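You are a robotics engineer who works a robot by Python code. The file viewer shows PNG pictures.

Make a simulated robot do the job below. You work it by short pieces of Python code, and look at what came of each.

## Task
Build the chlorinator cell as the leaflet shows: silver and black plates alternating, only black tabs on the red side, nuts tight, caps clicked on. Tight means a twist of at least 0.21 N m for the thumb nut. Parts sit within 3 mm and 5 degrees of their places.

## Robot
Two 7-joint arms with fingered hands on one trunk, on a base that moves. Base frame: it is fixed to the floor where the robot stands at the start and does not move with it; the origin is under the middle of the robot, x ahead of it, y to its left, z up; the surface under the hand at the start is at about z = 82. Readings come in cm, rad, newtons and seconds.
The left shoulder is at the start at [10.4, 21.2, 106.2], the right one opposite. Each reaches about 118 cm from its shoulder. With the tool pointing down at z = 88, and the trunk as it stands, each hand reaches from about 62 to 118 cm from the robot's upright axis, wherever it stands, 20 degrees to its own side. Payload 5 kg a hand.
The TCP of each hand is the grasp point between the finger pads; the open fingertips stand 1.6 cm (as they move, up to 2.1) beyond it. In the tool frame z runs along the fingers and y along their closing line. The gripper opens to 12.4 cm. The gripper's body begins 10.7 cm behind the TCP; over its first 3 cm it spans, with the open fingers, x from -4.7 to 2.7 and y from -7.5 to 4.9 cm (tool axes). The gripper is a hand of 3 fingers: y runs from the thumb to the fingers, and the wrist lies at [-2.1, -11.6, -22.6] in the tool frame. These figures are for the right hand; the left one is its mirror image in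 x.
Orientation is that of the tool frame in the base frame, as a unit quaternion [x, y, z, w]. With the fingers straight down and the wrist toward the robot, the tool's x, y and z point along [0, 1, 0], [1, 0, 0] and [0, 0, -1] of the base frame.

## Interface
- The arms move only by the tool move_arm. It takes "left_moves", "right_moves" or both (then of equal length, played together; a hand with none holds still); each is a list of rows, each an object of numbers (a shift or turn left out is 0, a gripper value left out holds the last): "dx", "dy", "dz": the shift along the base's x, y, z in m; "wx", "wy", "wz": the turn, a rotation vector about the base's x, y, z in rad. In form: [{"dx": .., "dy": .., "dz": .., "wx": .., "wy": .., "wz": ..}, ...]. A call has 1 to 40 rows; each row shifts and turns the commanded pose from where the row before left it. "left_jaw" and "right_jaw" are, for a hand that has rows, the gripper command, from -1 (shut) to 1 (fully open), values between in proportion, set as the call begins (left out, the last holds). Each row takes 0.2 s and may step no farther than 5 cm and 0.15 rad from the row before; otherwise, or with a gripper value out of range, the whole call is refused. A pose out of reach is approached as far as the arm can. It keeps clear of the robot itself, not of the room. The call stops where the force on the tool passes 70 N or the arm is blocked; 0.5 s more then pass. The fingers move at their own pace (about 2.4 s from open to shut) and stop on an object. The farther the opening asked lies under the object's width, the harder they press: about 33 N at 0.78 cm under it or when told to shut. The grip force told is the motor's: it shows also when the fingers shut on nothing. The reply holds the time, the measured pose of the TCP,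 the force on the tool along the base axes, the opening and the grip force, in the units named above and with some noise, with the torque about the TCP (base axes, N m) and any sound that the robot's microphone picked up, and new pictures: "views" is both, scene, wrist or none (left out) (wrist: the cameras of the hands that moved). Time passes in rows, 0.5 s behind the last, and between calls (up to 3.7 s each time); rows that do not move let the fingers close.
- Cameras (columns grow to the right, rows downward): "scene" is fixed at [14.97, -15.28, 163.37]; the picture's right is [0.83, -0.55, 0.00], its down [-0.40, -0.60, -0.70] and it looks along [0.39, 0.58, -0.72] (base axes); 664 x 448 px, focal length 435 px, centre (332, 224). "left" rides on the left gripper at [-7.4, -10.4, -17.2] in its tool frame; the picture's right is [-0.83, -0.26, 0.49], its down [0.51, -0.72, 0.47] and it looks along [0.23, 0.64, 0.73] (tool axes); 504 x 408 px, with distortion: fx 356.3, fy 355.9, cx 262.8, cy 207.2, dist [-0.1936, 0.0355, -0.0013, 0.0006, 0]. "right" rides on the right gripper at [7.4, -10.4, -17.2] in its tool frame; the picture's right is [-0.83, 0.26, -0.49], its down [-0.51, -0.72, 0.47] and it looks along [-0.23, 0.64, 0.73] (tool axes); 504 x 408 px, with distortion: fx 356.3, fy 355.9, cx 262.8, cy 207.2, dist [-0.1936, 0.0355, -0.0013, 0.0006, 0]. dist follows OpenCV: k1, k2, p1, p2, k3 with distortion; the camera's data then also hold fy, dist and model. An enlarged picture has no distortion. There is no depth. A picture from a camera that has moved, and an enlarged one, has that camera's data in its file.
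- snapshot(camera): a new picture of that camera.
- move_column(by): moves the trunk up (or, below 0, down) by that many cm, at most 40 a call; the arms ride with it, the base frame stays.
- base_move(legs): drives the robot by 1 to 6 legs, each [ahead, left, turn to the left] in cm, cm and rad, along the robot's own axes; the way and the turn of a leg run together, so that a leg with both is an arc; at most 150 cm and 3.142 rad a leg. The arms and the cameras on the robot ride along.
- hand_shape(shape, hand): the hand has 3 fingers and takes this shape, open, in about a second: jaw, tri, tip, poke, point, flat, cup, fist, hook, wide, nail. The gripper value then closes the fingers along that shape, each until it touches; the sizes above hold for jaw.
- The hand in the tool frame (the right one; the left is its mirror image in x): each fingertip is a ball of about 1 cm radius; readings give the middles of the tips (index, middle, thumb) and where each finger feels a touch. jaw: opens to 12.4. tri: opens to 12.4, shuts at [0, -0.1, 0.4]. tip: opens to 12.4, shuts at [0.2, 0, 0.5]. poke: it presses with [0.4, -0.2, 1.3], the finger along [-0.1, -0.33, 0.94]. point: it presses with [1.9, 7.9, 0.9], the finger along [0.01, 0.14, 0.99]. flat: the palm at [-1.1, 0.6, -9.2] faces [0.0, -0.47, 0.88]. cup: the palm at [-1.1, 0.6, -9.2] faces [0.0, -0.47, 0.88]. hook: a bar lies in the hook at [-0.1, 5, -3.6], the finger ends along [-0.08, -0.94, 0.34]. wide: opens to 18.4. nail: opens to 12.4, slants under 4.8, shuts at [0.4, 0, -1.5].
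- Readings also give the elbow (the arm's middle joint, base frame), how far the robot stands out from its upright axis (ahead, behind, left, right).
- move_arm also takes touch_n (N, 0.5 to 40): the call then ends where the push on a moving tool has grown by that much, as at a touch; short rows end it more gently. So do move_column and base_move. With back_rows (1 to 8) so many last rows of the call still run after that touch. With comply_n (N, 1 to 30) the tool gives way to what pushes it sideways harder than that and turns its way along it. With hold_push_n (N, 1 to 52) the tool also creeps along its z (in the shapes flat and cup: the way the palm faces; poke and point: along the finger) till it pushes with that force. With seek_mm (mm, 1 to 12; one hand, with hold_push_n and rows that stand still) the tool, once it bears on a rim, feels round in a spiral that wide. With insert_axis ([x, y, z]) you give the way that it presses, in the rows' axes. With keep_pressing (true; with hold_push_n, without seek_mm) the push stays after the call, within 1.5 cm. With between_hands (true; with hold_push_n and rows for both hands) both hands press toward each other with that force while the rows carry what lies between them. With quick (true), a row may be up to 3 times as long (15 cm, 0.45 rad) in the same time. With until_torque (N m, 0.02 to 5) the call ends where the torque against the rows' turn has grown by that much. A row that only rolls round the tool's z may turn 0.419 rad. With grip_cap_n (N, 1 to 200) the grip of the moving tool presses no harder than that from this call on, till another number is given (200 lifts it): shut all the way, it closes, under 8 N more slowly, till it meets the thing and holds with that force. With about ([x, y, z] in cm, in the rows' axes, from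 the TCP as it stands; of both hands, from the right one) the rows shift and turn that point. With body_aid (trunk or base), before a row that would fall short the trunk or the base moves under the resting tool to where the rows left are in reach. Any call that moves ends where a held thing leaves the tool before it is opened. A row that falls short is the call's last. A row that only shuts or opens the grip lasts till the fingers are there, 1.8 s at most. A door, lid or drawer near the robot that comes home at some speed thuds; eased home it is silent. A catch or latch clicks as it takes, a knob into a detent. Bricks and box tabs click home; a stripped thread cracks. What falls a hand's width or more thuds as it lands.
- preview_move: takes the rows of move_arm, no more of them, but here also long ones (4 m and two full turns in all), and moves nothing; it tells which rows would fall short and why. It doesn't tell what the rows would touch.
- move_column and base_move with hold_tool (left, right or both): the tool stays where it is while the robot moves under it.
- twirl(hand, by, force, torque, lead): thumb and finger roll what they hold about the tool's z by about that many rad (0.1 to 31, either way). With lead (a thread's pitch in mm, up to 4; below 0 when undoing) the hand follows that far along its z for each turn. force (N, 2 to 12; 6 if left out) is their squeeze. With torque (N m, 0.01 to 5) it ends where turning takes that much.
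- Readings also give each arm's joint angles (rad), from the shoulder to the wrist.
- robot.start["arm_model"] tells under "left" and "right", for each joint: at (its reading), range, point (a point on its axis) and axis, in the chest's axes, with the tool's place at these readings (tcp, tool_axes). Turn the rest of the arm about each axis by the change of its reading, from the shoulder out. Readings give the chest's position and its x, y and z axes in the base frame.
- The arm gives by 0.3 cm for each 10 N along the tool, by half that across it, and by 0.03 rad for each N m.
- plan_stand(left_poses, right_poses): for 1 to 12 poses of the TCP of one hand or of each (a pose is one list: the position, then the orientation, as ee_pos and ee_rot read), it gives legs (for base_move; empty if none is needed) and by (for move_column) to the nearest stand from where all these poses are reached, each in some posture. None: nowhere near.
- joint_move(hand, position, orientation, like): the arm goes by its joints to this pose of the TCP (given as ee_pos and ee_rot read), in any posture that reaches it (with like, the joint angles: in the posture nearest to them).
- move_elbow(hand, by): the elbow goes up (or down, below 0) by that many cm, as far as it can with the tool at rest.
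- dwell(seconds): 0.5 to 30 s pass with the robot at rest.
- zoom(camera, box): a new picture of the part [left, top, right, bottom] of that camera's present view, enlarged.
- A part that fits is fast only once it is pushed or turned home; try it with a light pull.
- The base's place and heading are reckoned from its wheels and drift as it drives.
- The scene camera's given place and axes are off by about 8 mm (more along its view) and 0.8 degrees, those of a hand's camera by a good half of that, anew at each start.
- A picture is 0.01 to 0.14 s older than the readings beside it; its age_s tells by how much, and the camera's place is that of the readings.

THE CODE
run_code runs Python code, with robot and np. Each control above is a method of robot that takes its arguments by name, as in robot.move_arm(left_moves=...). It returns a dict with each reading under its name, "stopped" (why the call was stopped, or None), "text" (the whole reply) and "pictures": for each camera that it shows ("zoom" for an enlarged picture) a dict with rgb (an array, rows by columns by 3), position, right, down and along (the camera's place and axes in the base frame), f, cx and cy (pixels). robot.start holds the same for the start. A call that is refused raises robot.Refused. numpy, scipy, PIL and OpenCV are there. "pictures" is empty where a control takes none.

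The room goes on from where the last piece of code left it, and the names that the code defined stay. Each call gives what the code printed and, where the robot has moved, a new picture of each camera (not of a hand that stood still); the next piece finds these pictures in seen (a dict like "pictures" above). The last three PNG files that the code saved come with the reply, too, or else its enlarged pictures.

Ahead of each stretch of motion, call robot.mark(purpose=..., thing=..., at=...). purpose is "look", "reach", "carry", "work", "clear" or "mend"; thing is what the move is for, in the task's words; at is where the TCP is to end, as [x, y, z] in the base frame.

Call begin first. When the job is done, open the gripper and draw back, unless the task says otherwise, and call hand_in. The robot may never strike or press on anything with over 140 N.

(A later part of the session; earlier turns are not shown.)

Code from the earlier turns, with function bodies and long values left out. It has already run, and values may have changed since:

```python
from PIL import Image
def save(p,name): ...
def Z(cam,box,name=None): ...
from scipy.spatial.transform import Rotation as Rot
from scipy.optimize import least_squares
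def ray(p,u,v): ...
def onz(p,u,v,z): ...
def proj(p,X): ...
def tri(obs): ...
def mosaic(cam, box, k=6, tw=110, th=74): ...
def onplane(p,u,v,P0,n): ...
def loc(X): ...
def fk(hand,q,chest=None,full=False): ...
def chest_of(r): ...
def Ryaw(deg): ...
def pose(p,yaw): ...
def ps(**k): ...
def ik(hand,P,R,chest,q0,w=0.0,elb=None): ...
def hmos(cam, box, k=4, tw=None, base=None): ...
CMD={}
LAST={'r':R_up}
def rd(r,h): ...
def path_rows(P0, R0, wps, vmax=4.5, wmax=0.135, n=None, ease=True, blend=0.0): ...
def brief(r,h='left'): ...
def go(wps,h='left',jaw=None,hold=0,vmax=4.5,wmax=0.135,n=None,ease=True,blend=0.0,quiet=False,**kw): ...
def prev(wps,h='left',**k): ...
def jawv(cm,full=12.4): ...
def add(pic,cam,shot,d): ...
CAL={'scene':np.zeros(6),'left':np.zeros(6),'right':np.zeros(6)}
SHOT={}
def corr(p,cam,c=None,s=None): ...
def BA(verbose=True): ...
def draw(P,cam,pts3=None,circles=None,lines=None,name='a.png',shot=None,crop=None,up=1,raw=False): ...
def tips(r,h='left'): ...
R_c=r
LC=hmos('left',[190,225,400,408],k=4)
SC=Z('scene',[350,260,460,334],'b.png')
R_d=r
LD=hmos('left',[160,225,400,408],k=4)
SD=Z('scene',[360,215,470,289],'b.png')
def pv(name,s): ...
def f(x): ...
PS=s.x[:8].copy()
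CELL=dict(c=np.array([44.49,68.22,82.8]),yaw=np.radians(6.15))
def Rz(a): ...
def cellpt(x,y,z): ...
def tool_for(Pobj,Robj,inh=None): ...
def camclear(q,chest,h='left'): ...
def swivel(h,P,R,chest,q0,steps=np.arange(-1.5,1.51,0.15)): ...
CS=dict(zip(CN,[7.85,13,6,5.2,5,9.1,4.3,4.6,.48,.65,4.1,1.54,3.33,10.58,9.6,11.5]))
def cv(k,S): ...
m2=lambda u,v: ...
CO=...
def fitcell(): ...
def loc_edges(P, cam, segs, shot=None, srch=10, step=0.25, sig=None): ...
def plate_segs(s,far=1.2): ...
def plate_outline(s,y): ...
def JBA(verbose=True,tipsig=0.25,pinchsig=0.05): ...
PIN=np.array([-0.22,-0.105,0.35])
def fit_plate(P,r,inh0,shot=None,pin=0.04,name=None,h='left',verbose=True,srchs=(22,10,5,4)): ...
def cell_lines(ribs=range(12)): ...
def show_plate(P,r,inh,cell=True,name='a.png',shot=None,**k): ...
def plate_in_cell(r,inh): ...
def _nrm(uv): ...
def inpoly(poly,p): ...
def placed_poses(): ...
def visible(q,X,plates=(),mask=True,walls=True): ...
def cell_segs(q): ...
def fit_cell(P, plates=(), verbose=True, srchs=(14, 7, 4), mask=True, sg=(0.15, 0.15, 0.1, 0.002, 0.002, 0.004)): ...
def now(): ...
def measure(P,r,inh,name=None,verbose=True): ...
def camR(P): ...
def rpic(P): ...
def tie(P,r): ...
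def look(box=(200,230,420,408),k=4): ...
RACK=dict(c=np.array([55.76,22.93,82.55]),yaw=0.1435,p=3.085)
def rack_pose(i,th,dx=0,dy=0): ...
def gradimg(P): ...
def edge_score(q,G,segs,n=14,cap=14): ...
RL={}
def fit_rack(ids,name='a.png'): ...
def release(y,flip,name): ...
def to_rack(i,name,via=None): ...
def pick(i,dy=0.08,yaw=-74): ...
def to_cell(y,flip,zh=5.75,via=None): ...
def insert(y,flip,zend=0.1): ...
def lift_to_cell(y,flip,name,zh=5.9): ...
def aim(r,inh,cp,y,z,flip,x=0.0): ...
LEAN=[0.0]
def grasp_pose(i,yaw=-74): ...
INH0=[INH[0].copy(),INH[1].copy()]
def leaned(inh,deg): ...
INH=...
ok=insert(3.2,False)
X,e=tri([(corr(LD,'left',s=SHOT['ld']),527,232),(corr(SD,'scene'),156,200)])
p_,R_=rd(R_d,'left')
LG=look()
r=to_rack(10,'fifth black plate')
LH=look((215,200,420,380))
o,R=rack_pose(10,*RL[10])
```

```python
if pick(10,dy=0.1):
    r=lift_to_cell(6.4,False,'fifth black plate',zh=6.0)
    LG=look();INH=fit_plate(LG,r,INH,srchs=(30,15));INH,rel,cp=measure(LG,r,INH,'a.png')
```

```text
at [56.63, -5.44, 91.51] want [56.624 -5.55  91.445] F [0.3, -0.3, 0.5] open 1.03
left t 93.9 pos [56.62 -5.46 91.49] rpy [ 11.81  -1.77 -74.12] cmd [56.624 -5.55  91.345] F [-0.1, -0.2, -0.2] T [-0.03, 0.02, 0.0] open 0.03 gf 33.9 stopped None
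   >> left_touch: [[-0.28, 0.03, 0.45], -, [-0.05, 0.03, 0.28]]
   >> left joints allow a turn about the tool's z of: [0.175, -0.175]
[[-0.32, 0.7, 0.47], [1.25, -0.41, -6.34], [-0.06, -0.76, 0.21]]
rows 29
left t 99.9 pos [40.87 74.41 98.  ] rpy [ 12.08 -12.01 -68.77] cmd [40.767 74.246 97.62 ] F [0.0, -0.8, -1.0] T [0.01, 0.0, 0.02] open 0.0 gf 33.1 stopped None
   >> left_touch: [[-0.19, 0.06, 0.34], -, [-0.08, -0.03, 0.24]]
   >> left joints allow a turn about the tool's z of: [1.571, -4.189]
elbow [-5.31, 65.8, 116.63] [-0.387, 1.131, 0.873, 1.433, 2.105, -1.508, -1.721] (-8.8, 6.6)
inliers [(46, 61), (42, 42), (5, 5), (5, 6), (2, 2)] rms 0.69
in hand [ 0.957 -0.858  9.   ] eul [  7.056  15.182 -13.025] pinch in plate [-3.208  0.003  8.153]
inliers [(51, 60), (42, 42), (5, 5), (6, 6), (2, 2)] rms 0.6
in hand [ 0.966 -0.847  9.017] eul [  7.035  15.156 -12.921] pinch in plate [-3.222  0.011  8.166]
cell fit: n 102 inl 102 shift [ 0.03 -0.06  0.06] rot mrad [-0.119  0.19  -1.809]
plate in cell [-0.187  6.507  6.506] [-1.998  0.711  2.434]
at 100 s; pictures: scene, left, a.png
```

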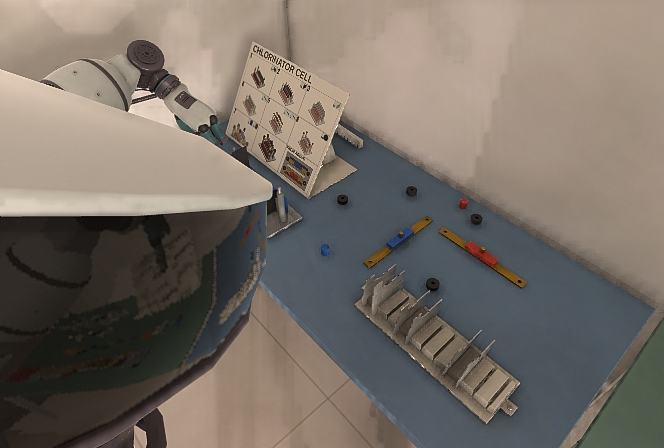

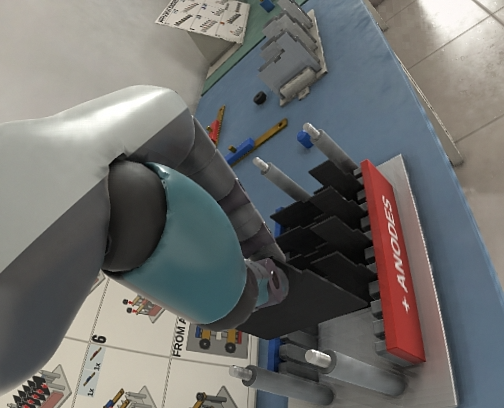

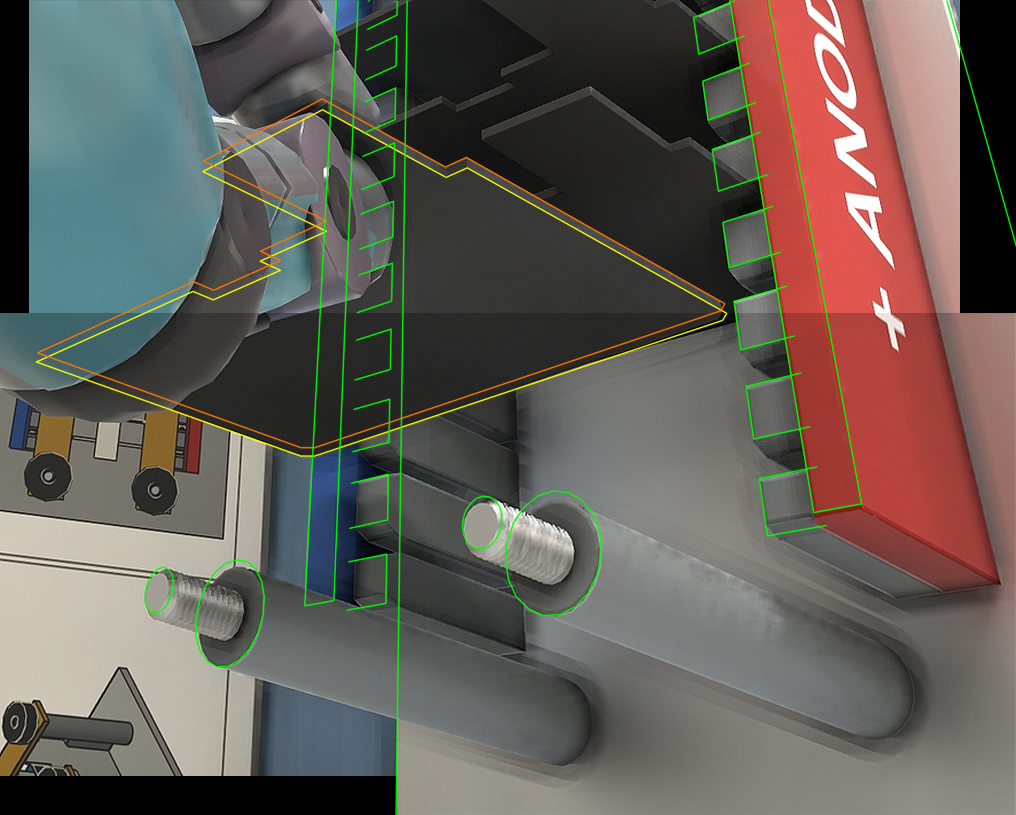

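```python
INH=fit_plate(LG,r,INH,srchs=(4,3,2.5,2.5));INH,rel,cp=(INH,)+measure(LG,r,INH)[1:]
Q=dict(LG);Q['rgb']=(255*(LG['rgb']/255.)**0.55).astype(np.uint8)
show_plate(Q,r,INH,cell=False,crop=(150,200,780,480),up=2)
Image.fromarray(Q['rgb'][200:480,150:780]).resize((1260,560),Image.BICUBIC).save('b.png')
```

```text
inliers [(55, 59), (42, 42), (5, 5), (5, 6), (2, 2)] rms 0.34
in hand [ 1.03  -0.754  9.244] eul [  7.162  15.133 -12.568] pinch in plate [-3.363  0.137  8.353]
inliers [(49, 60), (42, 42), (5, 5), (5, 6), (2, 2)] rms 0.39
in hand [ 1.01  -0.782  9.183] eul [  7.149  15.153 -12.701] pinch in plate [-3.323  0.104  8.303]
cell fit: n 102 inl 102 shift [ 0.03 -0.06  0.06] rot mrad [-0.119  0.19  -1.809]
plate in cell [-0.087  6.435  6.37 ] [-1.939  0.741  2.645]
at 100 s; pictures: a.png, b.png
```

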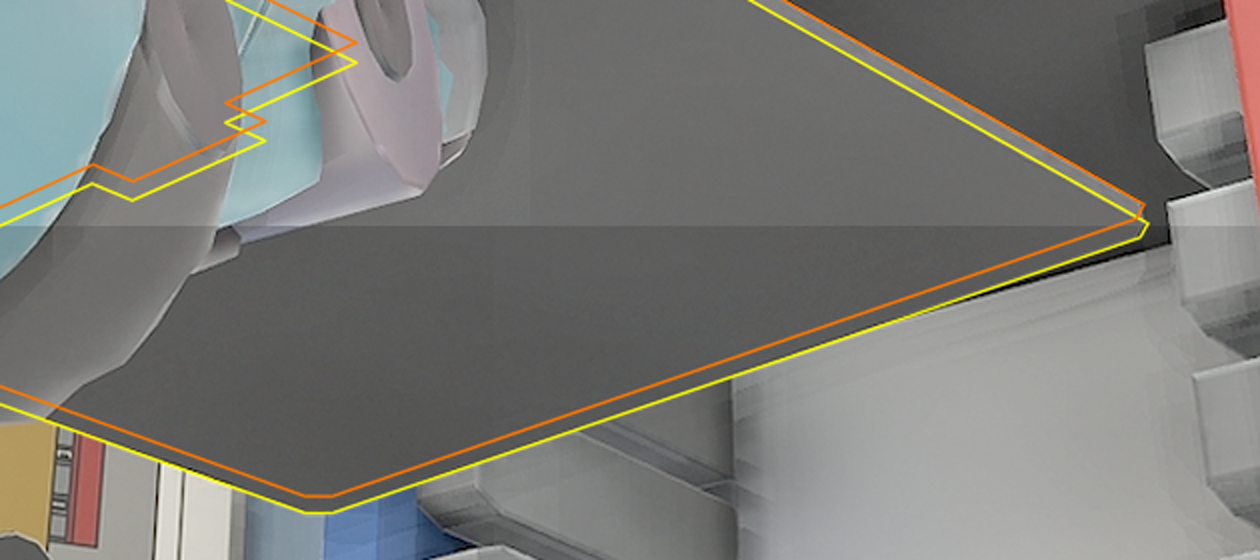

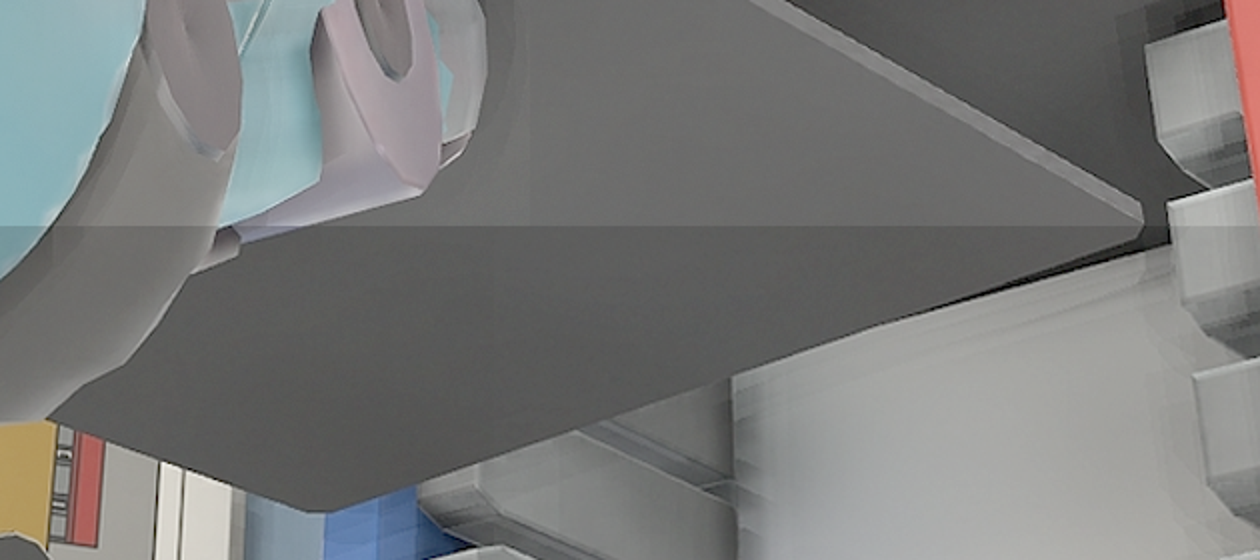

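```python
for _ in range(2): INH=fit_plate(LG,r,INH,srchs=(2.5,2,2))
ok=insert(6.4,False,zend=1.6);print(ok)
if ok:
    release(6.4,False,'fifth black plate')
LG=look()
draw(LG,'left',lines=cell_lines()+[plate_outline(PS,PS[3]/2)@R.T+o for o,R in placed_poses()[-2:]],name='a.png')
fit_rack([0,1,3,4,7,8],name='b.png')
```

```text
inliers [(56, 60), (42, 42), (5, 5), (5, 6), (2, 2)] rms 0.33
in hand [ 1.034 -0.748  9.262] eul [  7.177  15.134 -12.552] pinch in plate [-3.373  0.147  8.367]
inliers [(56, 60), (42, 42), (5, 5), (5, 6), (2, 2)] rms 0.33
in hand [ 1.034 -0.747  9.265] eul [  7.179  15.134 -12.551] pinch in plate [-3.375  0.148  8.369]
left t 102.4 pos [40.8  74.31 93.29] rpy [ 13.21 -10.19 -71.86] cmd [40.823 74.17  93.053] F [-0.2, 1.1, -0.5] T [-0.01, 0.01, -0.01] open 0.0 gf 33.1 stopped None
   >> left_touch: [[-0.23, 0.1, 0.42], -, [-0.14, -0.11, 0.33]]
   >> left joints allow a turn about the tool's z of: [1.571, -4.363]
plate bottom in cell [-0.025  6.459  1.622]
True
left t 103.7 pos [40.82 74.3  93.31] rpy [ 13.21 -10.19 -71.86] cmd [40.823 74.17  93.053] F [-0.8, -0.4, 0.5] T [0.0, 0.02, -0.04] open 0.82 gf 0.0 stopped None
   >> left joints allow a turn about the tool's z of: [1.571, -4.363]
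[[-0.25, 1.22, 0.49], [1.18, -0.25, -6.6], [-0.04, -1.33, 0.29]]
0 [105.715   0.038   0.   ] tab [51.98 25.15 92.04] [52.   25.12 92.04]
1 [112.198  -0.058   0.1  ] tab [52.39 23.   92.03] [52.43 22.06 92.06]
3 [108.68    0.042  -0.1  ] tab [53.22 15.88 92.04] [53.3  15.95 92.1 ]
4 [115.461   0.034  -0.1  ] tab [53.66 12.88 92.04] [53.76 12.87 92.07]
7 [96.059  0.062  0.   ] tab [55.14  3.4  92.03] [54.95  4.49 92.08]
8 [99.231  0.03  -0.1  ] tab [55.44  0.62 92.05] [55.51  0.57 92.06]
at 104 s; pictures: scene, left, a.png, b.png
```

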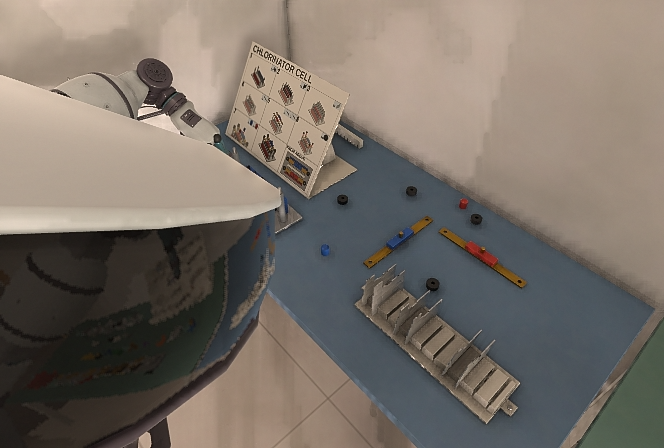

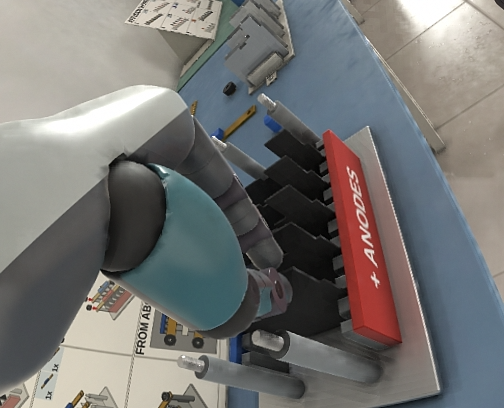

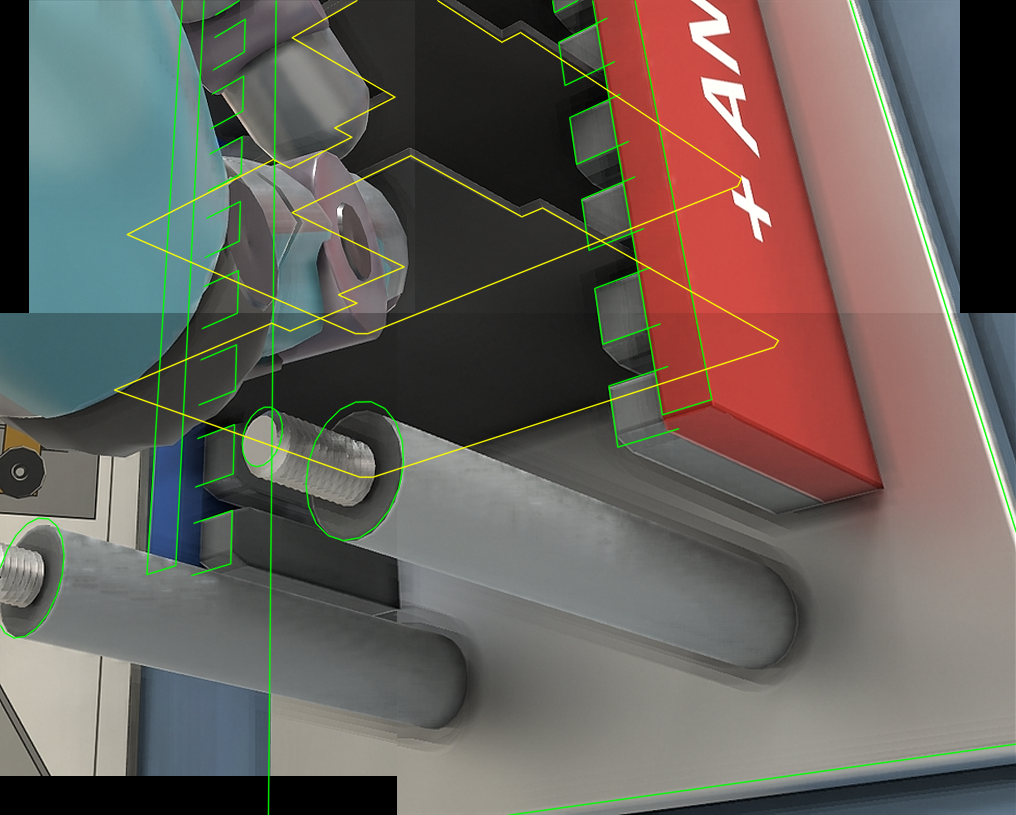

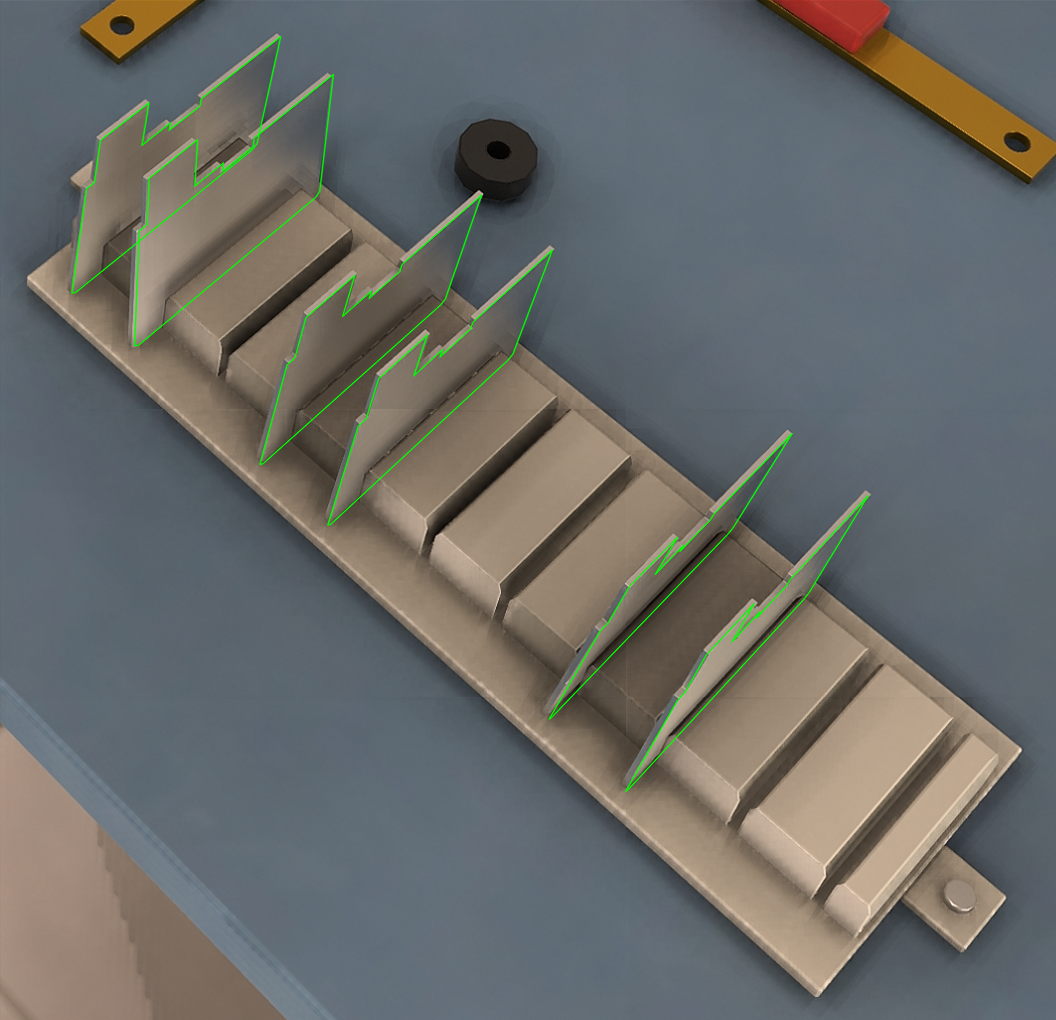

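```python
chE=chest_of(LAST['r']);qE=np.array(LAST['r']['left_joint angles'])
for lean in (0,-8):
  inh=leaned(INH0,lean)
  for y,z in ((8,13.9),(8,3),(0,13.9),(-8,13.9),(-8,3)):
    P,R=tool_for(cellpt(0,y,z),Rz(CELL['yaw']+np.pi),inh)
    q,e,el,mg=ik('left',P,R,chE,np.array([-0.3,1.4,0.7,2.2,0.8,-1.8,2.2]));print('lean',lean,'y',y,z,'err',round(e,2),q.round(2),el.round(0),round(mg,2))
    sw=swivel('left',P,R,chE,q);good=[s for s in sw if s[3]>0.0]
    if good:
        b=max(good,key=lambda s:s[3]);print('     best',b[1].round(2),b[2].round(0),round(b[3],2),camclear(b[1],chE)[0],'elbow z range',min(s[2][2] for s in good).round(),max(s[2][2] for s in good).round())
```

```text
lean 0 y 8 13.9 err 0.0 [-0.27  1.52  0.54  1.84  0.85 -1.96  2.08] [  7.  69. 129.] 0.04
     best [-0.99  1.55  1.23  1.84  0.88 -1.94  2.1 ] [  7.  69. 131.] 0.07 (7.0, 8.5) elbow z range 127.0 131.0
lean 0 y 8 3 err 0.0 [-0.22  1.91 -0.07  1.78  1.15 -1.45  2.44] [ 16.  66. 143.] 0.56
     best [-0.25  2.02 -0.14  1.78  1.23 -1.34  2.48] [ 19.  64. 146.] 0.52 (8.6, 6.9) elbow z range 130.0 155.0
lean 0 y 0 13.9 err 0.0 [-0.02  2.05 -0.11  1.96  1.32 -1.57  2.48] [ 16.  64. 151.] 0.44
     best [-0.05  2.17 -0.17  1.96  1.39 -1.45  2.51] [ 18.  61. 155.] 0.39 (8.0, 7.5) elbow z range 132.0 163.0
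lean 0 y -8 13.9 err 0.0 [-0.15  2.12  0.06  2.05  1.4  -1.62  2.63] [ 20.  62. 152.] 0.37
     best [-0.15  2.23 -0.03  2.05  1.47 -1.5   2.65] [ 22.  59. 155.] 0.34 (6.8, 8.6) elbow z range 138.0 162.0
lean 0 y -8 3 err 0.0 [-0.46  2.08  0.18  2.    1.29 -1.54  2.75] [ 25.  63. 145.] 0.25
     best [-0.59  1.91  0.42  2.    1.18 -1.72  2.69] [ 21.  66. 139.] 0.29 (5.4, 9.5) elbow z range 132.0 156.0
lean -8 y 8 13.9 err 0.0 [-0.4   1.44  0.71  1.91  0.77 -1.91  2.12] [  4.  69. 126.] 0.09
     best [-0.99  1.48  1.24  1.91  0.84 -1.85  2.19] [  4.  69. 130.] 0.15 (7.3, 8.2) elbow z range 123.0 131.0
lean -8 y 8 3 err 0.0 [-0.28  1.47  0.35  1.85  0.76 -1.73  2.29] [  6.  69. 126.] 0.28
     best [-0.72  1.53  0.73  1.85  0.81 -1.68  2.34] [  6.  69. 129.] 0.33 (7.9, 7.7) elbow z range 104.0 130.0
lean -8 y 0 13.9 err 0.0 [-0.26  1.53  0.52  2.03  0.89 -1.98  2.33] [  7.  69. 129.] 0.03
     best [-0.98  1.55  1.21  2.03  0.91 -1.95  2.35] [  7.  69. 131.] 0.05 (5.9, 9.3) elbow z range 128.0 131.0
lean -8 y -8 13.9 err 0.0 [-0.06  2.07 -0.01  2.12  1.3  -1.58  2.75] [ 17.  63. 151.] 0.26
     best [-0.07  1.96  0.07  2.12  1.24 -1.7   2.71] [ 16.  65. 147.] 0.29 (5.4, 9.6) elbow z range 133.0 164.0
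lean -8 y -8 3 err 0.0 [-0.41  1.97  0.19  2.07  1.14 -1.57  2.84] [ 21.  65. 143.] 0.16
     best [-0.68  1.77  0.59  2.07  1.01 -1.76  2.74] [ 16.  68. 135.] 0.24 (4.8, 9.9) elbow z range 131.0 155.0
at 104 s; pictures: none, as the robot has not moved
```

```python
GP=dict(dx=0.15,dep=1.05)
def grasp_pose(i,yaw=-74):
    o,R=rack_pose(i,*RL[i]);W,Hs,Ht,t,ta,tb,ch,nw=PS
    X=o+R@np.array([-W/2+(ta+tb)/2+GP['dx'],0,Ht-GP['dep']]);Rg=Rot.from_rotvec(Rz(RACK['yaw'])@np.array([0,-np.radians(LEAN[0]),0])).as_matrix()@Ryaw(yaw)
    return X-Rg@np.array([-0.2,-0.08,0.42]),Rg
def expected_inh():
    R=INH0[1];c=np.array([-3.39+GP['dx']-0.15,0.1,8.48+1.05-GP['dep']]);return leaned([PIN-R@c,R],LEAN[0])
def flip_rows(y,zh):
    P0,R0=CMD['left'];Rc=Rz(CELL['yaw']+np.pi)
    top=tool_for(cellpt(0,y,13.6),Rc);low=tool_for(cellpt(0,y,zh),Rc)
    v0=(P0+[0,0,3.5],R0);v1=(np.array([P0[0],P0[1],104.5]),R0)
    mid=(np.array([55,(P0[1]+top[0][1])/2-3,106.]),Ryaw(20))
    rows=path_rows(P0,R0,[v0],n=3,ease=False)+path_rows(*v0,[v1,mid,top,low],blend=2.0,wmax=0.145)+[dict(dx=0.)]*2
    return rows,low
LEAN[0]=0;GP.update(dx=0.3,dep=0.85);INH=expected_inh()
r=to_rack(0,'first silver plate');print(r['left_joint angles'])
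if not r['stopped'] and pick(0):
    rows,low=flip_rows(8.0,6.1);print(len(rows))
    print(robot.preview_move(left_moves=rows[:40])['text'])
```

```text
left t 107.6 pos [52.14 25.46 95.27] rpy [  0.16   0.32 -74.13] cmd [52.482 25.208 95.   ] F [-1.0, 0.3, -0.8] T [0.01, 0.02, 0.02] open 0.91 gf 0.0 stopped None
   >> left joints allow a turn about the tool's z of: [2.967, -0.175]
elbow [23.16, 64.64, 138.75]
[-0.688, 1.957, 0.606, 2.142, 1.977, -0.534, -0.766]
at [52.61, 25.46, 91.75] want [52.482 25.288 91.614] F [-0.3, 0.9, 0.0] open 0.91
left t 111.0 pos [52.61 25.46 91.74] rpy [  0.24   0.08 -73.9 ] cmd [52.482 25.288 91.514] F [0.7, -0.9, -0.5] T [-0.03, -0.03, 0.07] open 0.01 gf 32.6 stopped None
   >> left_touch: [[-0.3, 0.05, 0.37], -, [-0.08, 0.03, 0.26]]
   >> left joints allow a turn about the tool's z of: [2.967, -0.175]
[[-0.35, 0.59, 0.49], [1.2, -0.37, -6.62], [0.0, -0.8, 0.32]]
33
every row is in reach
left fingertips at the last pose, as now bent (base frame): [[47.0, 77.3, 97.9], [46.4, 74.8, 104.8], [47.2, 75.7, 97.9]]
at 111 s; pictures: scene, left
```

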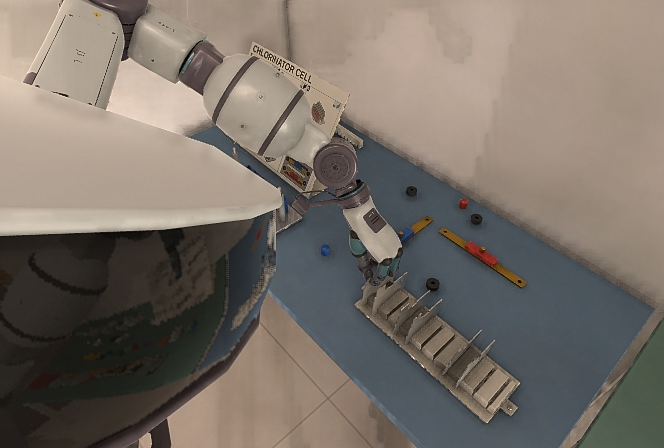

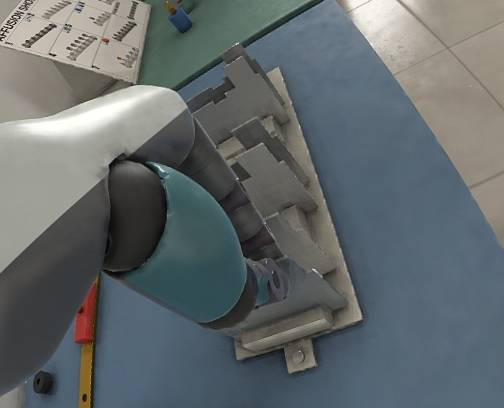

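```python
def run_flip(y,zh,name):
    rows,low=flip_rows(y,zh)
    robot.mark(purpose='carry',thing=name,at=list(cellpt(3.4,y,9)))
    if len(rows)>40:
        r=robot.move_arm(left_moves=rows[:8]);rows=rows[8:]
        if r['stopped']: LAST['r']=r;CMD['left']=list(rd(r,'left'));brief(r);return r
    r=robot.move_arm(left_moves=rows);LAST['r']=r
    CMD['left']=list(rd(r,'left')) if r['stopped'] else [low[0],low[1]]
    brief(r);print('elbow',r['left_elbow'],r['left_joint angles']);return r
r=run_flip(8.0,6.1,'first silver plate')
LG=look();save(LG,'b.png');INH=fit_plate(LG,r,INH,srchs=(30,15));INH,rel,cp=measure(LG,r,INH,'a.png')
```

```text
left t 117.9 pos [46.89 76.39 98.34] rpy [  0.54  -8.05 111.93] cmd [46.854 76.302 97.976] F [0.5, -0.1, -0.6] T [0.0, -0.02, -0.01] open 0.01 gf 33.0 stopped None
   >> left_touch: [[-0.22, 0.14, 0.41], -, [-0.18, -0.01, 0.29]]
   >> left joints allow a turn about the tool's z of: [4.887, -0.873]
elbow [8.58, 68.99, 130.5] [-0.279, 1.574, 0.349, 1.808, 0.883, -1.801, 2.208]
inliers [(58, 61), (42, 42), (5, 5), (3, 6), (0, 2)] rms 0.36
in hand [ 2.538 -0.119  9.506] eul [  6.479   2.581 -16.721] pinch in plate [-3.047  0.217  9.062]
inliers [(59, 61), (42, 42), (5, 5), (2, 6), (2, 2)] rms 0.3
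in hand [ 2.487 -0.181  9.342] eul [  7.395   3.494 -16.916] pinch in plate [-3.111  0.282  8.857]
cell fit: n 106 inl 84 shift [-0.028  0.214 -0.   ] rot mrad [-0.61  -7.657 -4.128]
plate in cell [0.321 8.134 6.259] [ -0.174   0.173 179.023]
at 118 s; pictures: scene, left, b.png, a.png
```

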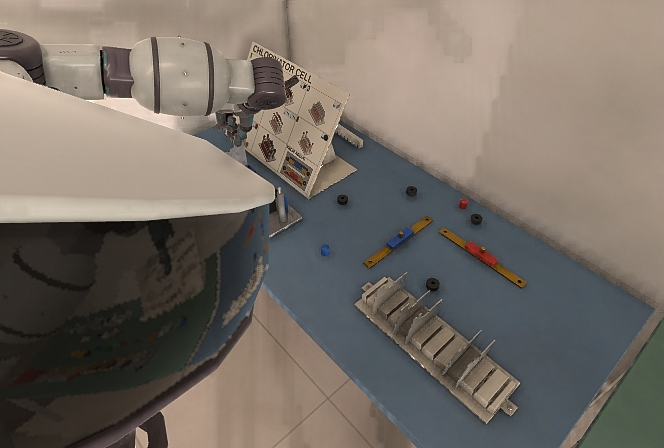

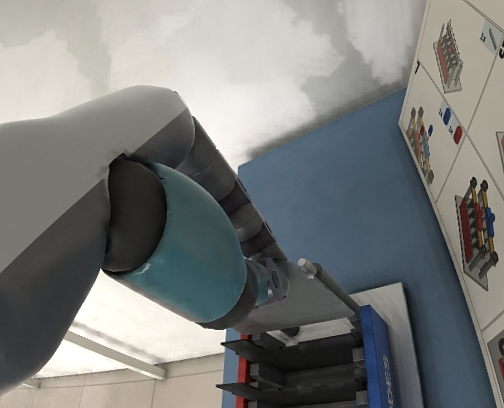

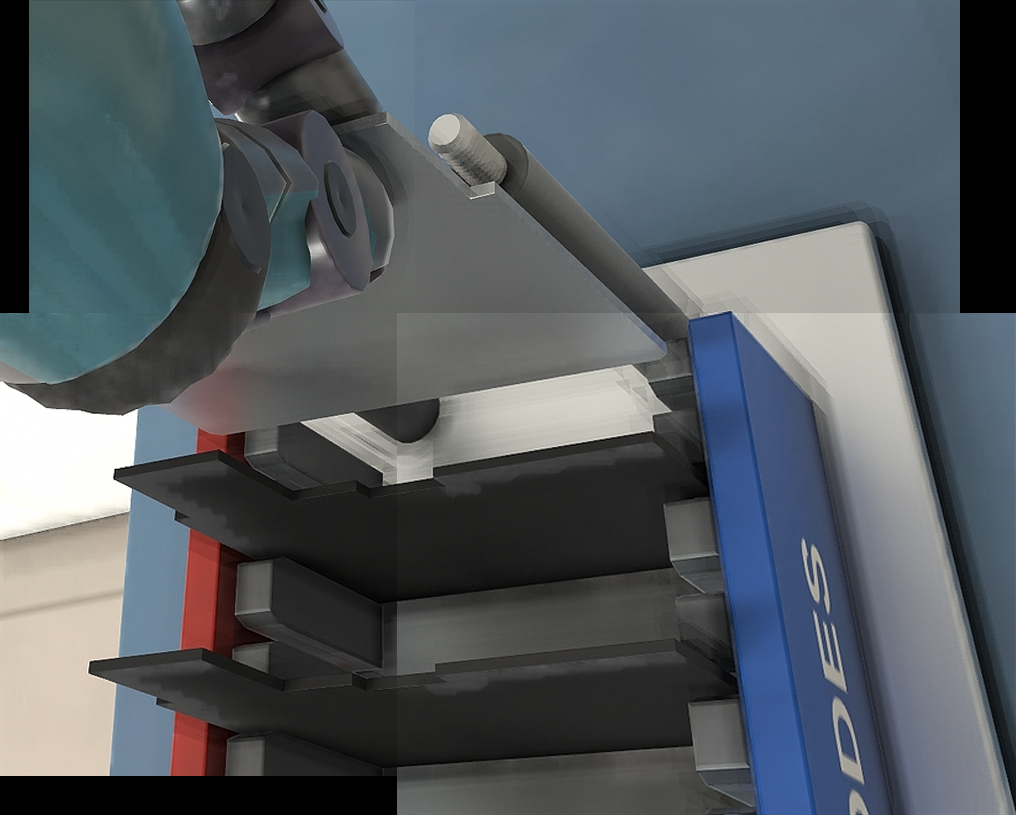

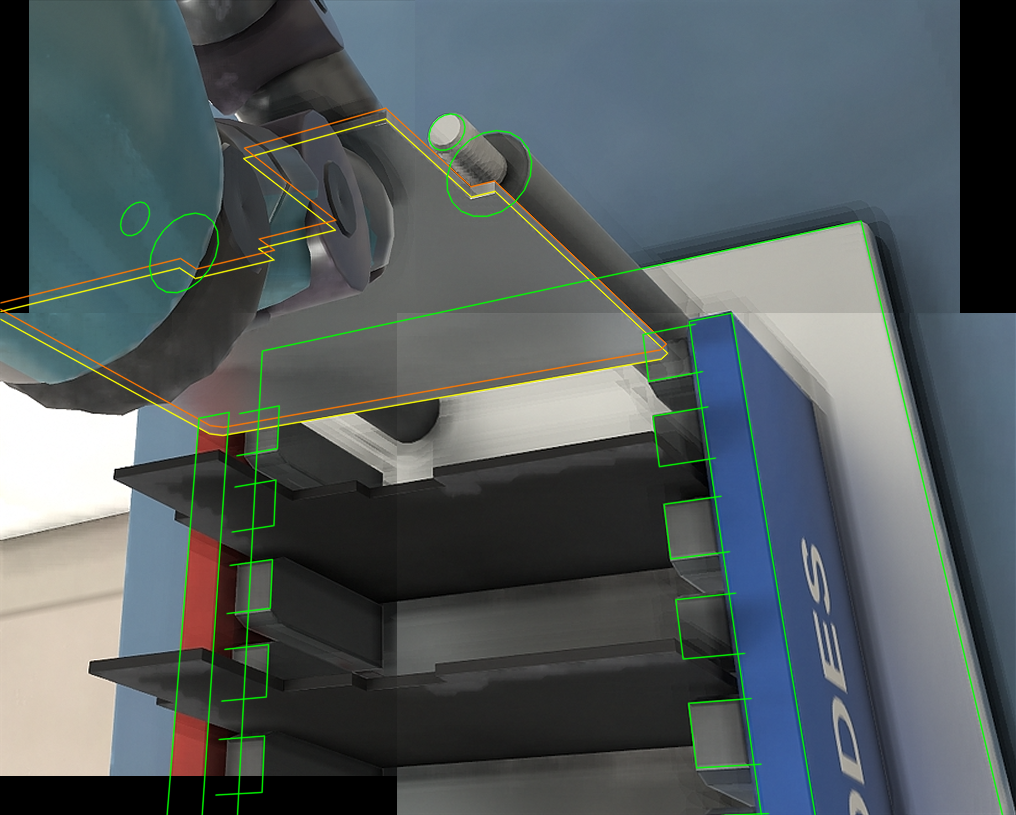

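```python
R_g=r;LS=LG
LS1=look((270,245,400,345),k=6);save(LS1,'a.png')
LS2=look((205,300,290,408),k=6);save(LS2,'b.png')
LS3=look((330,275,425,408),k=6);save(LS3,'c.png')
```

```text
at 118 s; pictures: a.png, b.png, c.png
```

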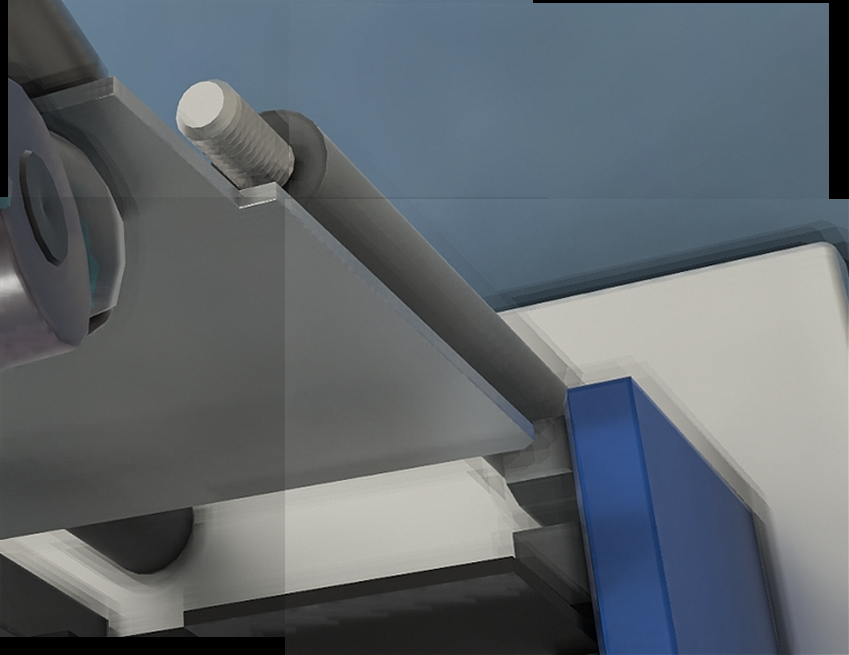

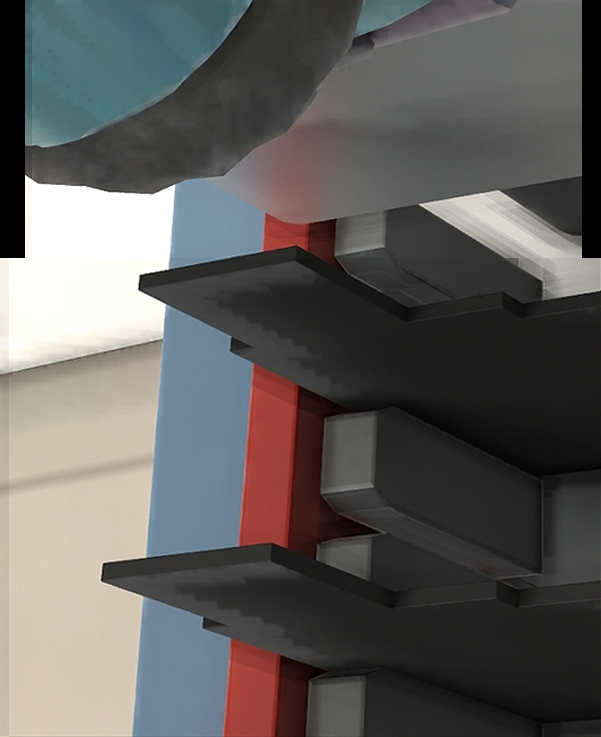

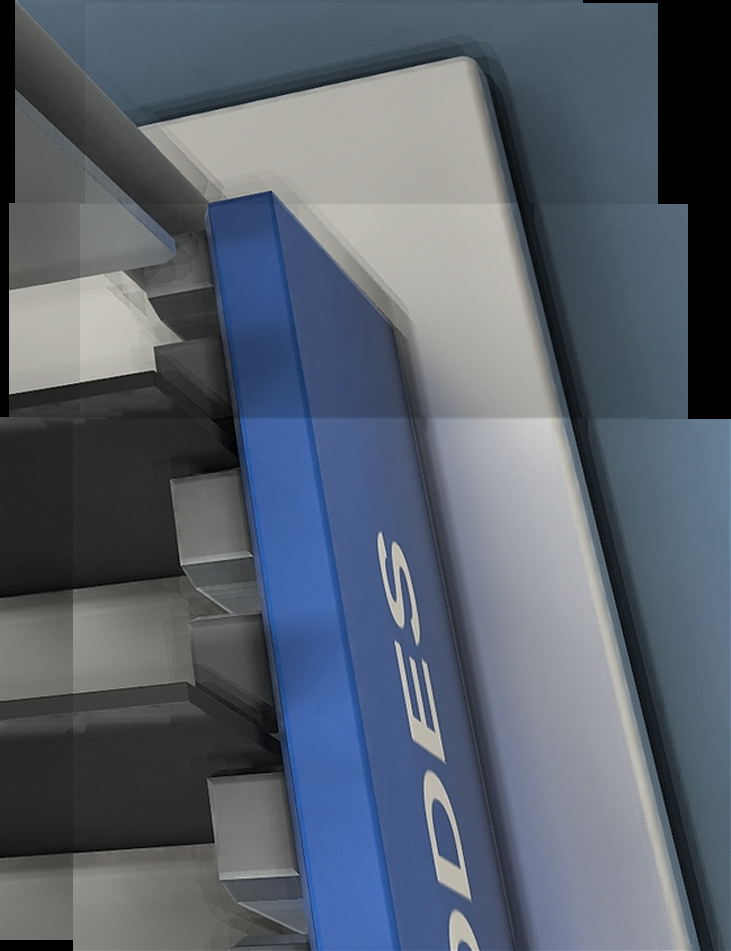

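```python
CO+=[(LS1,'left','ls',{('post',1,1,'ht'):(201,104),('wall',1,1,'xo',1):(631,377),('wall',1,1,'xi',1):(567,390),('wall',1,1,'xo',0):(756,514)}),
(LS2,'left','ls',{('rib',-1,9,1,'t'):(378,413),('rib',-1,9,-1,'t'):(373,484),('rib',-1,9,-1,'b'):(542,572),('rib',-1,7,1,'t'):(366,677),('rib',-1,11,-1,'t'):(385,247)}),
(LS3,'left','ls',{('wall',1,1,'xo',1):(273,192),('rib',1,11,-1,'t'):(149,297),('rib',1,10,1,'t'):(155,347),('rib',1,9,1,'t'):(171,480),('rib',1,9,-1,'t'):(183,567),('rib',1,8,1,'t'):(190,621),('rib',1,7,1,'t'):(208,781),('rib',1,7,-1,'t'):(223,880)})]
oldcal=CAL['left'].copy();oldcell=dict(CELL)
JBA(tipsig=0.15,pinchsig=0.08)
PS[:]=[10.0,6.96,9.5,0.17,0.39,2.76,0.2,0.79]
def fit_plate_pts(obs,r,inh0):
    pt,Rt=rd(r,'left')
    def f(x):
        R=Rot.from_rotvec(x[3:]).as_matrix()@inh0[1];o=inh0[0]+x[:3]
        return np.concatenate([(proj(corr(P,'left'),(np.array([pv(k,PS) for k in d])@R.T+o)@Rt.T+pt)-np.array(list(d.values()))).ravel() for P,d in obs])
    s=least_squares(f,np.zeros(6),loss='soft_l1');x=s.x;R=Rot.from_rotvec(x[3:]).as_matrix()@inh0[1];o=inh0[0]+x[:3]
    print(s.fun.round(1));print('in hand',o,'eul',Rot.from_matrix(np.diag([1,-1,-1])@R).as_euler('xyz',degrees=True),'pinch in plate',R.T@(PIN-o));return [o,R]
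I1=fit_plate_pts([(LS1,dict(ta_B=(114,77),ta_F=(112,94),tan_F=(239,209),sn_B=(275,183),sn_F=(275,200),bn1_B=(533,426),bn1_F=(533,441),bn2_F=(522,451))),(LS2,dict(bf1_F=(281,221),bf2_F=(298,224)))],R_g,INH)
I2=fit_plate(LS,R_g,I1,srchs=(3,3,2.5))
cp=fit_cell(LS,[])
for I in (I1,I2):
    pt,Rt=rd(R_g,'left');print(cp[1].T@(pt+Rt@I[0]-cp[0]),Rot.from_matrix(cp[1].T@Rt@I[1]).as_euler('xyz',degrees=True))
show_plate(LS,R_g,I1,shot='ls',crop=(100,80,800,780),up=1.5)
```

```text
rms 0.7440494871729877 cost 155.2982035813865 tail [ 0.044 -1.155 -0.257 -0.62   0.473  0.672]
  big (('rib', -1, 2, 1, 't'), 'le') [2.04  5.598]
  big ('hdsn_F', 'ld') [4.326 0.807]
scene [ 0.445 -0.629 -0.222] [-4.298  0.809  3.939] sd [0.154 0.156 0.194]
left [-0.379  0.427  0.585] [-3.952  1.965  7.601] sd [0.092 0.093 0.114]
right [ 0.43  -0.219 -0.485] [-6.155 -4.903 -1.307] sd [0.188 0.217 0.16 ]
la [ 0.003  0.027 -0.079] [ 0.131 -1.758 -0.832]
lb [-0.034 -0.05   0.095] [-1.444  0.182 -1.551]
lc [ 0.044 -0.003 -0.018] [ 0.442  0.469 -0.65 ]
ld [-0.013  0.053  0.   ] [ 1.189 -0.029 -0.233]
le [-0.032 -0.002  0.04 ] [-0.314  0.842 -0.658]
left0 [-0.017  0.042 -0.003] [0.372 0.017 2.755]
ls [-0.002 -0.023 -0.045] [-0.368  0.613  1.334]
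lu [ 0.05  -0.016  0.014] [-0.922  0.214  0.674]
right0 [-0.011 -0.028  0.001] [-0.525  0.147 -0.062]
ru [0.012 0.025 0.005] [0.563 0.093 0.074]
cell [44.658 68.202 82.869] 6.001286341394856 {'bx': 7.9, 'by': 12.9, 'xo': 6.1, 'xi': 5.27, 'hw': 5.01, 'L': 9.15, 'xr': 4.21, 'hr': 4.6, 'wt': 0.47, 'wb': 0.64, 'hc': 4.17, 'p': 1.6, 'px': 3.4, 'py': 10.58, 'hs': 9.55, 'ht': 11.2}
plate [9.983 6.942 9.489 0.172 0.384 2.746 0.194 0.788] {'p1new': array([55.805, 22.961, 82.553, -0.056, -0.003,  0.143]), 'p1old': array([55.756, 22.998, 82.563,  0.044,  0.006,  0.14 ]), 'hd': array([55.85 , 20.19 , 94.78 ,  0.113,  0.04 , -0.04 ])}
[-1.8 -0.3  0.1 -1.1  1.   0.  -0.1  1.9  0.6  0.5 -1.9  0.9 -0.3 -0.2  0.9 -1.5 -1.1  0.3  1.9 -0.2]
in hand [ 2.551 -0.221  9.324] eul [  7.152   3.315 -16.955] pinch in plate [-3.131  0.184  8.854]
inliers [(59, 60), (42, 42), (5, 5), (4, 6), (2, 2)] rms 0.34
in hand [ 2.513 -0.233  9.3  ] eul [  7.369   3.488 -16.887] pinch in plate [-3.118  0.216  8.821]
cell fit: n 119 inl 94 shift [-0.016  0.084 -0.017] rot mrad [ -0.78  -10.202  -4.438]
[0.284 8.139 6.253] [ -0.422  -0.156 179.017]
[0.325 8.135 6.275] [ -0.209   0.024 179.062]
at 118 s; pictures: a.png
```

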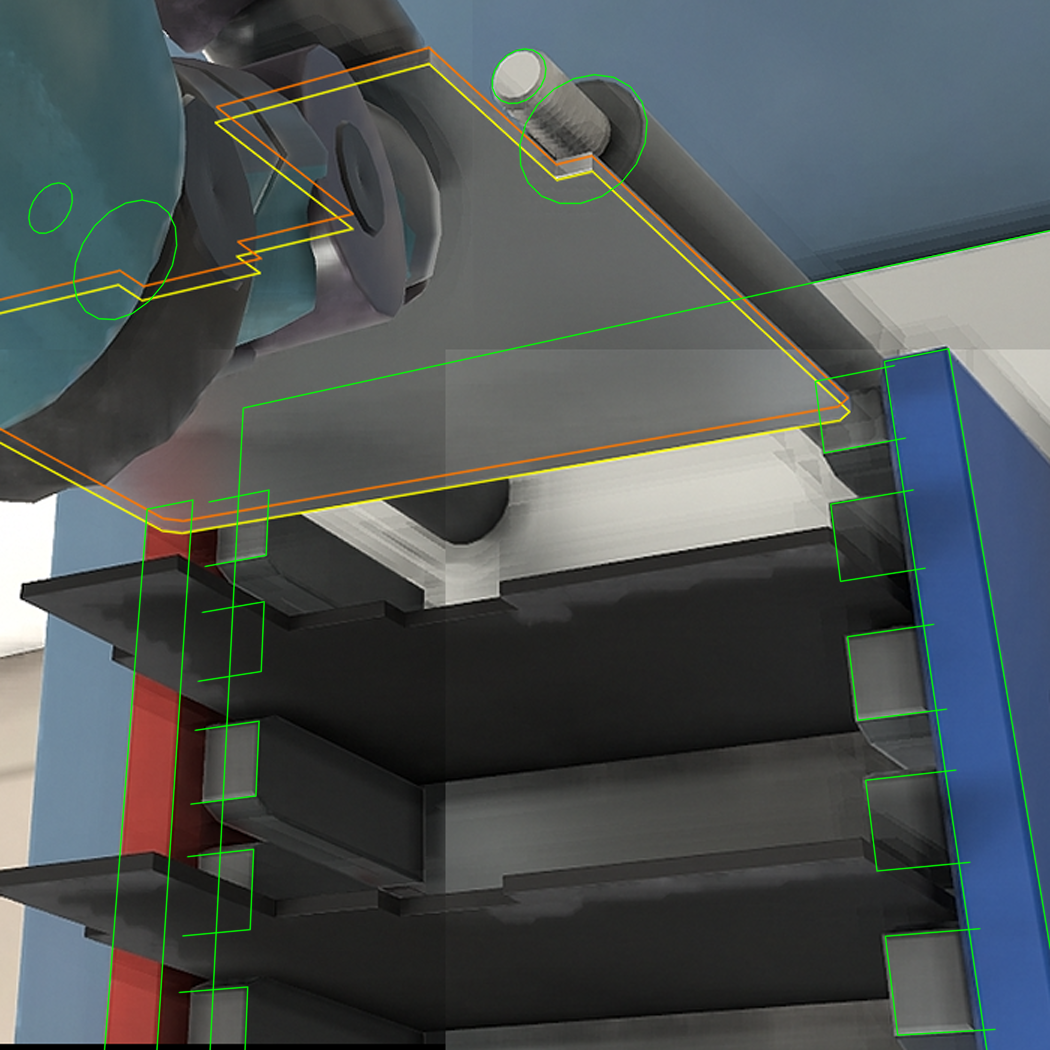

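```python
def cell_segs(q):
    S=CS;L=[];cc=Rz(CELL['yaw']).T@(q['position']-CELL['c'])
    for sx in (-1,1):
        near=sx*cc[0]>S['xi']
        for y0 in np.arange(-9,8.9,0.5):
            if not near or sx<0: L.append(((sx*S['xo'],y0,S['hw']),(sx*S['xo'],y0+.5,S['hw']),1))
            if near: L.append(((sx*S['xi'],y0,S['hw']),(sx*S['xi'],y0+.5,S['hw']),.7))
        sy=-np.sign(cc[1])
        L.append(((sx*(S['xi']+.1),sy*S['L'],S['hw']),(sx*(S['xo']-.1),sy*S['L'],S['hw']),1))
        for j in range(1,11):
            y=(j-5.5)*S['p'];sy=-np.sign(cc[1]-y)
            L.append(((sx*(S['xr']+.08),y+sy*S['wt'],S['hr']),(sx*(S['xr']+.65),y+sy*S['wt'],S['hr']),1))
            L.append(((sx*S['xr'],y-.35,S['hr']),(sx*S['xr'],y+.35,S['hr']),1))
    sy=-np.sign(cc[1])
    for x0 in np.arange(-7.5,7.4,1.0): L.append(((x0,sy*S['by'],0),(x0+1,sy*S['by'],0),.4))
    return [(np.array(a,float),np.array(b,float),w) for a,b,w in L]
def rob(e,c): return np.sign(e)*c*np.sqrt(np.log1p((e/c)**2))
def fit_cell(P,plates=(),verbose=True,srchs=(10,5,3),mask=True,sg=(.1,.1,.06,.0012,.0012,.003)):
    q=corr(P,'left');x=np.zeros(6);C0=Rz(CELL['yaw']);c0=CELL['c']
    segs=[s for s in cell_segs(q) if all(visible(q,c0+C0@X,list(plates)+placed_poses(),mask) for X in s[:2])]
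    pose_=lambda x:(c0+C0@x[:3],C0@Rot.from_rotvec(x[3:]).as_matrix())
    for srch in srchs:
        o,R=pose_(x)
        M=loc_edges(P,'left',[(o+R@a,o+R@b) for a,b,w in segs],srch=srch,step=0.2)
        if len(M)<8: print('cell fit: too few');return pose_(np.zeros(6))
        X=np.array([segs[i][0]+(segs[i][1]-segs[i][0])*t for i,t,*_ in M]);U=np.array([m[2] for m in M]);N=np.array([m[3] for m in M]);Wt=np.array([segs[m[0]][2] for m in M])
        def res(x):
            o,R=pose_(x);return ((proj(q,X@R.T+o)-U)*N).sum(1)
        s=least_squares(lambda x:np.concatenate([rob(res(x),max(1.5,srch/3))*Wt*.4,x/np.array(sg)]),x,x_scale=np.array(sg));x=s.x
    e=res(x)
    if verbose: print('cell fit: n',len(M),'inl',int((abs(e)<2).sum()),'shift',x[:3],'rot mrad',x[3:]*1000)
    return pose_(x)
INH=[(I1[0]+I2[0])/2,Rot.from_matrix(np.array([I1[1],I2[1]])).mean().as_matrix()]
pt,Rt=rd(R_g,'left');cp=fit_cell(LS,[(pt+Rt@INH[0],Rt@INH[1])])
print(cp[1].T@(pt+Rt@INH[0]-cp[0]),Rot.from_matrix(cp[1].T@Rt@INH[1]).as_euler('xyz',degrees=True))
plate_in_cell(R_g,INH)
```

```text
cell fit: n 83 inl 75 shift [-0.007  0.085 -0.014] rot mrad [-0.183 -0.146 -0.247]
[0.266 8.138 6.259] [ -0.292   0.511 178.799]
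plate in cell [0.261 8.225 6.243] [ -0.282   0.52  178.785]
at 118 s; pictures: none, as the robot has not moved
```

```python
def aim(r,inh,cp,y,z,flip,x=0.0):
    pt,Rt=rd(r,'left');Pd=cp[0]+cp[1]@np.array([x,y,z]);Rd=Rz(np.arctan2(cp[1][1,0],cp[1][0,0])+(np.pi if flip else 0))
    P,R=tool_for(Pd,Rd,inh)
    off=0.5*(pt-CMD['left'][0])+0.5*np.array([-0.02,0.1,0.25])
    return P-off,R@Rt.T@CMD['left'][1]
ok=insert(8.0,True,zend=3.0);print(ok)
LG=look();show_plate(LG,LAST['r'],INH,name='a.png')
```

```text
left t 119.8 pos [46.84 76.38 95.01] rpy [  1.38  -8.24 112.93] cmd [46.711 76.243 94.75 ] F [-0.2, 0.1, -1.0] T [0.01, 0.03, 0.0] open 0.01 gf 33.2 stopped None
   >> left_touch: [[-0.14, 0.15, 0.34], -, [-0.18, -0.03, 0.31]]
   >> left joints allow a turn about the tool's z of: [4.887, -0.873]
plate bottom in cell [0.074 8.07  2.971]
True
at 120 s; pictures: scene, left, a.png
```

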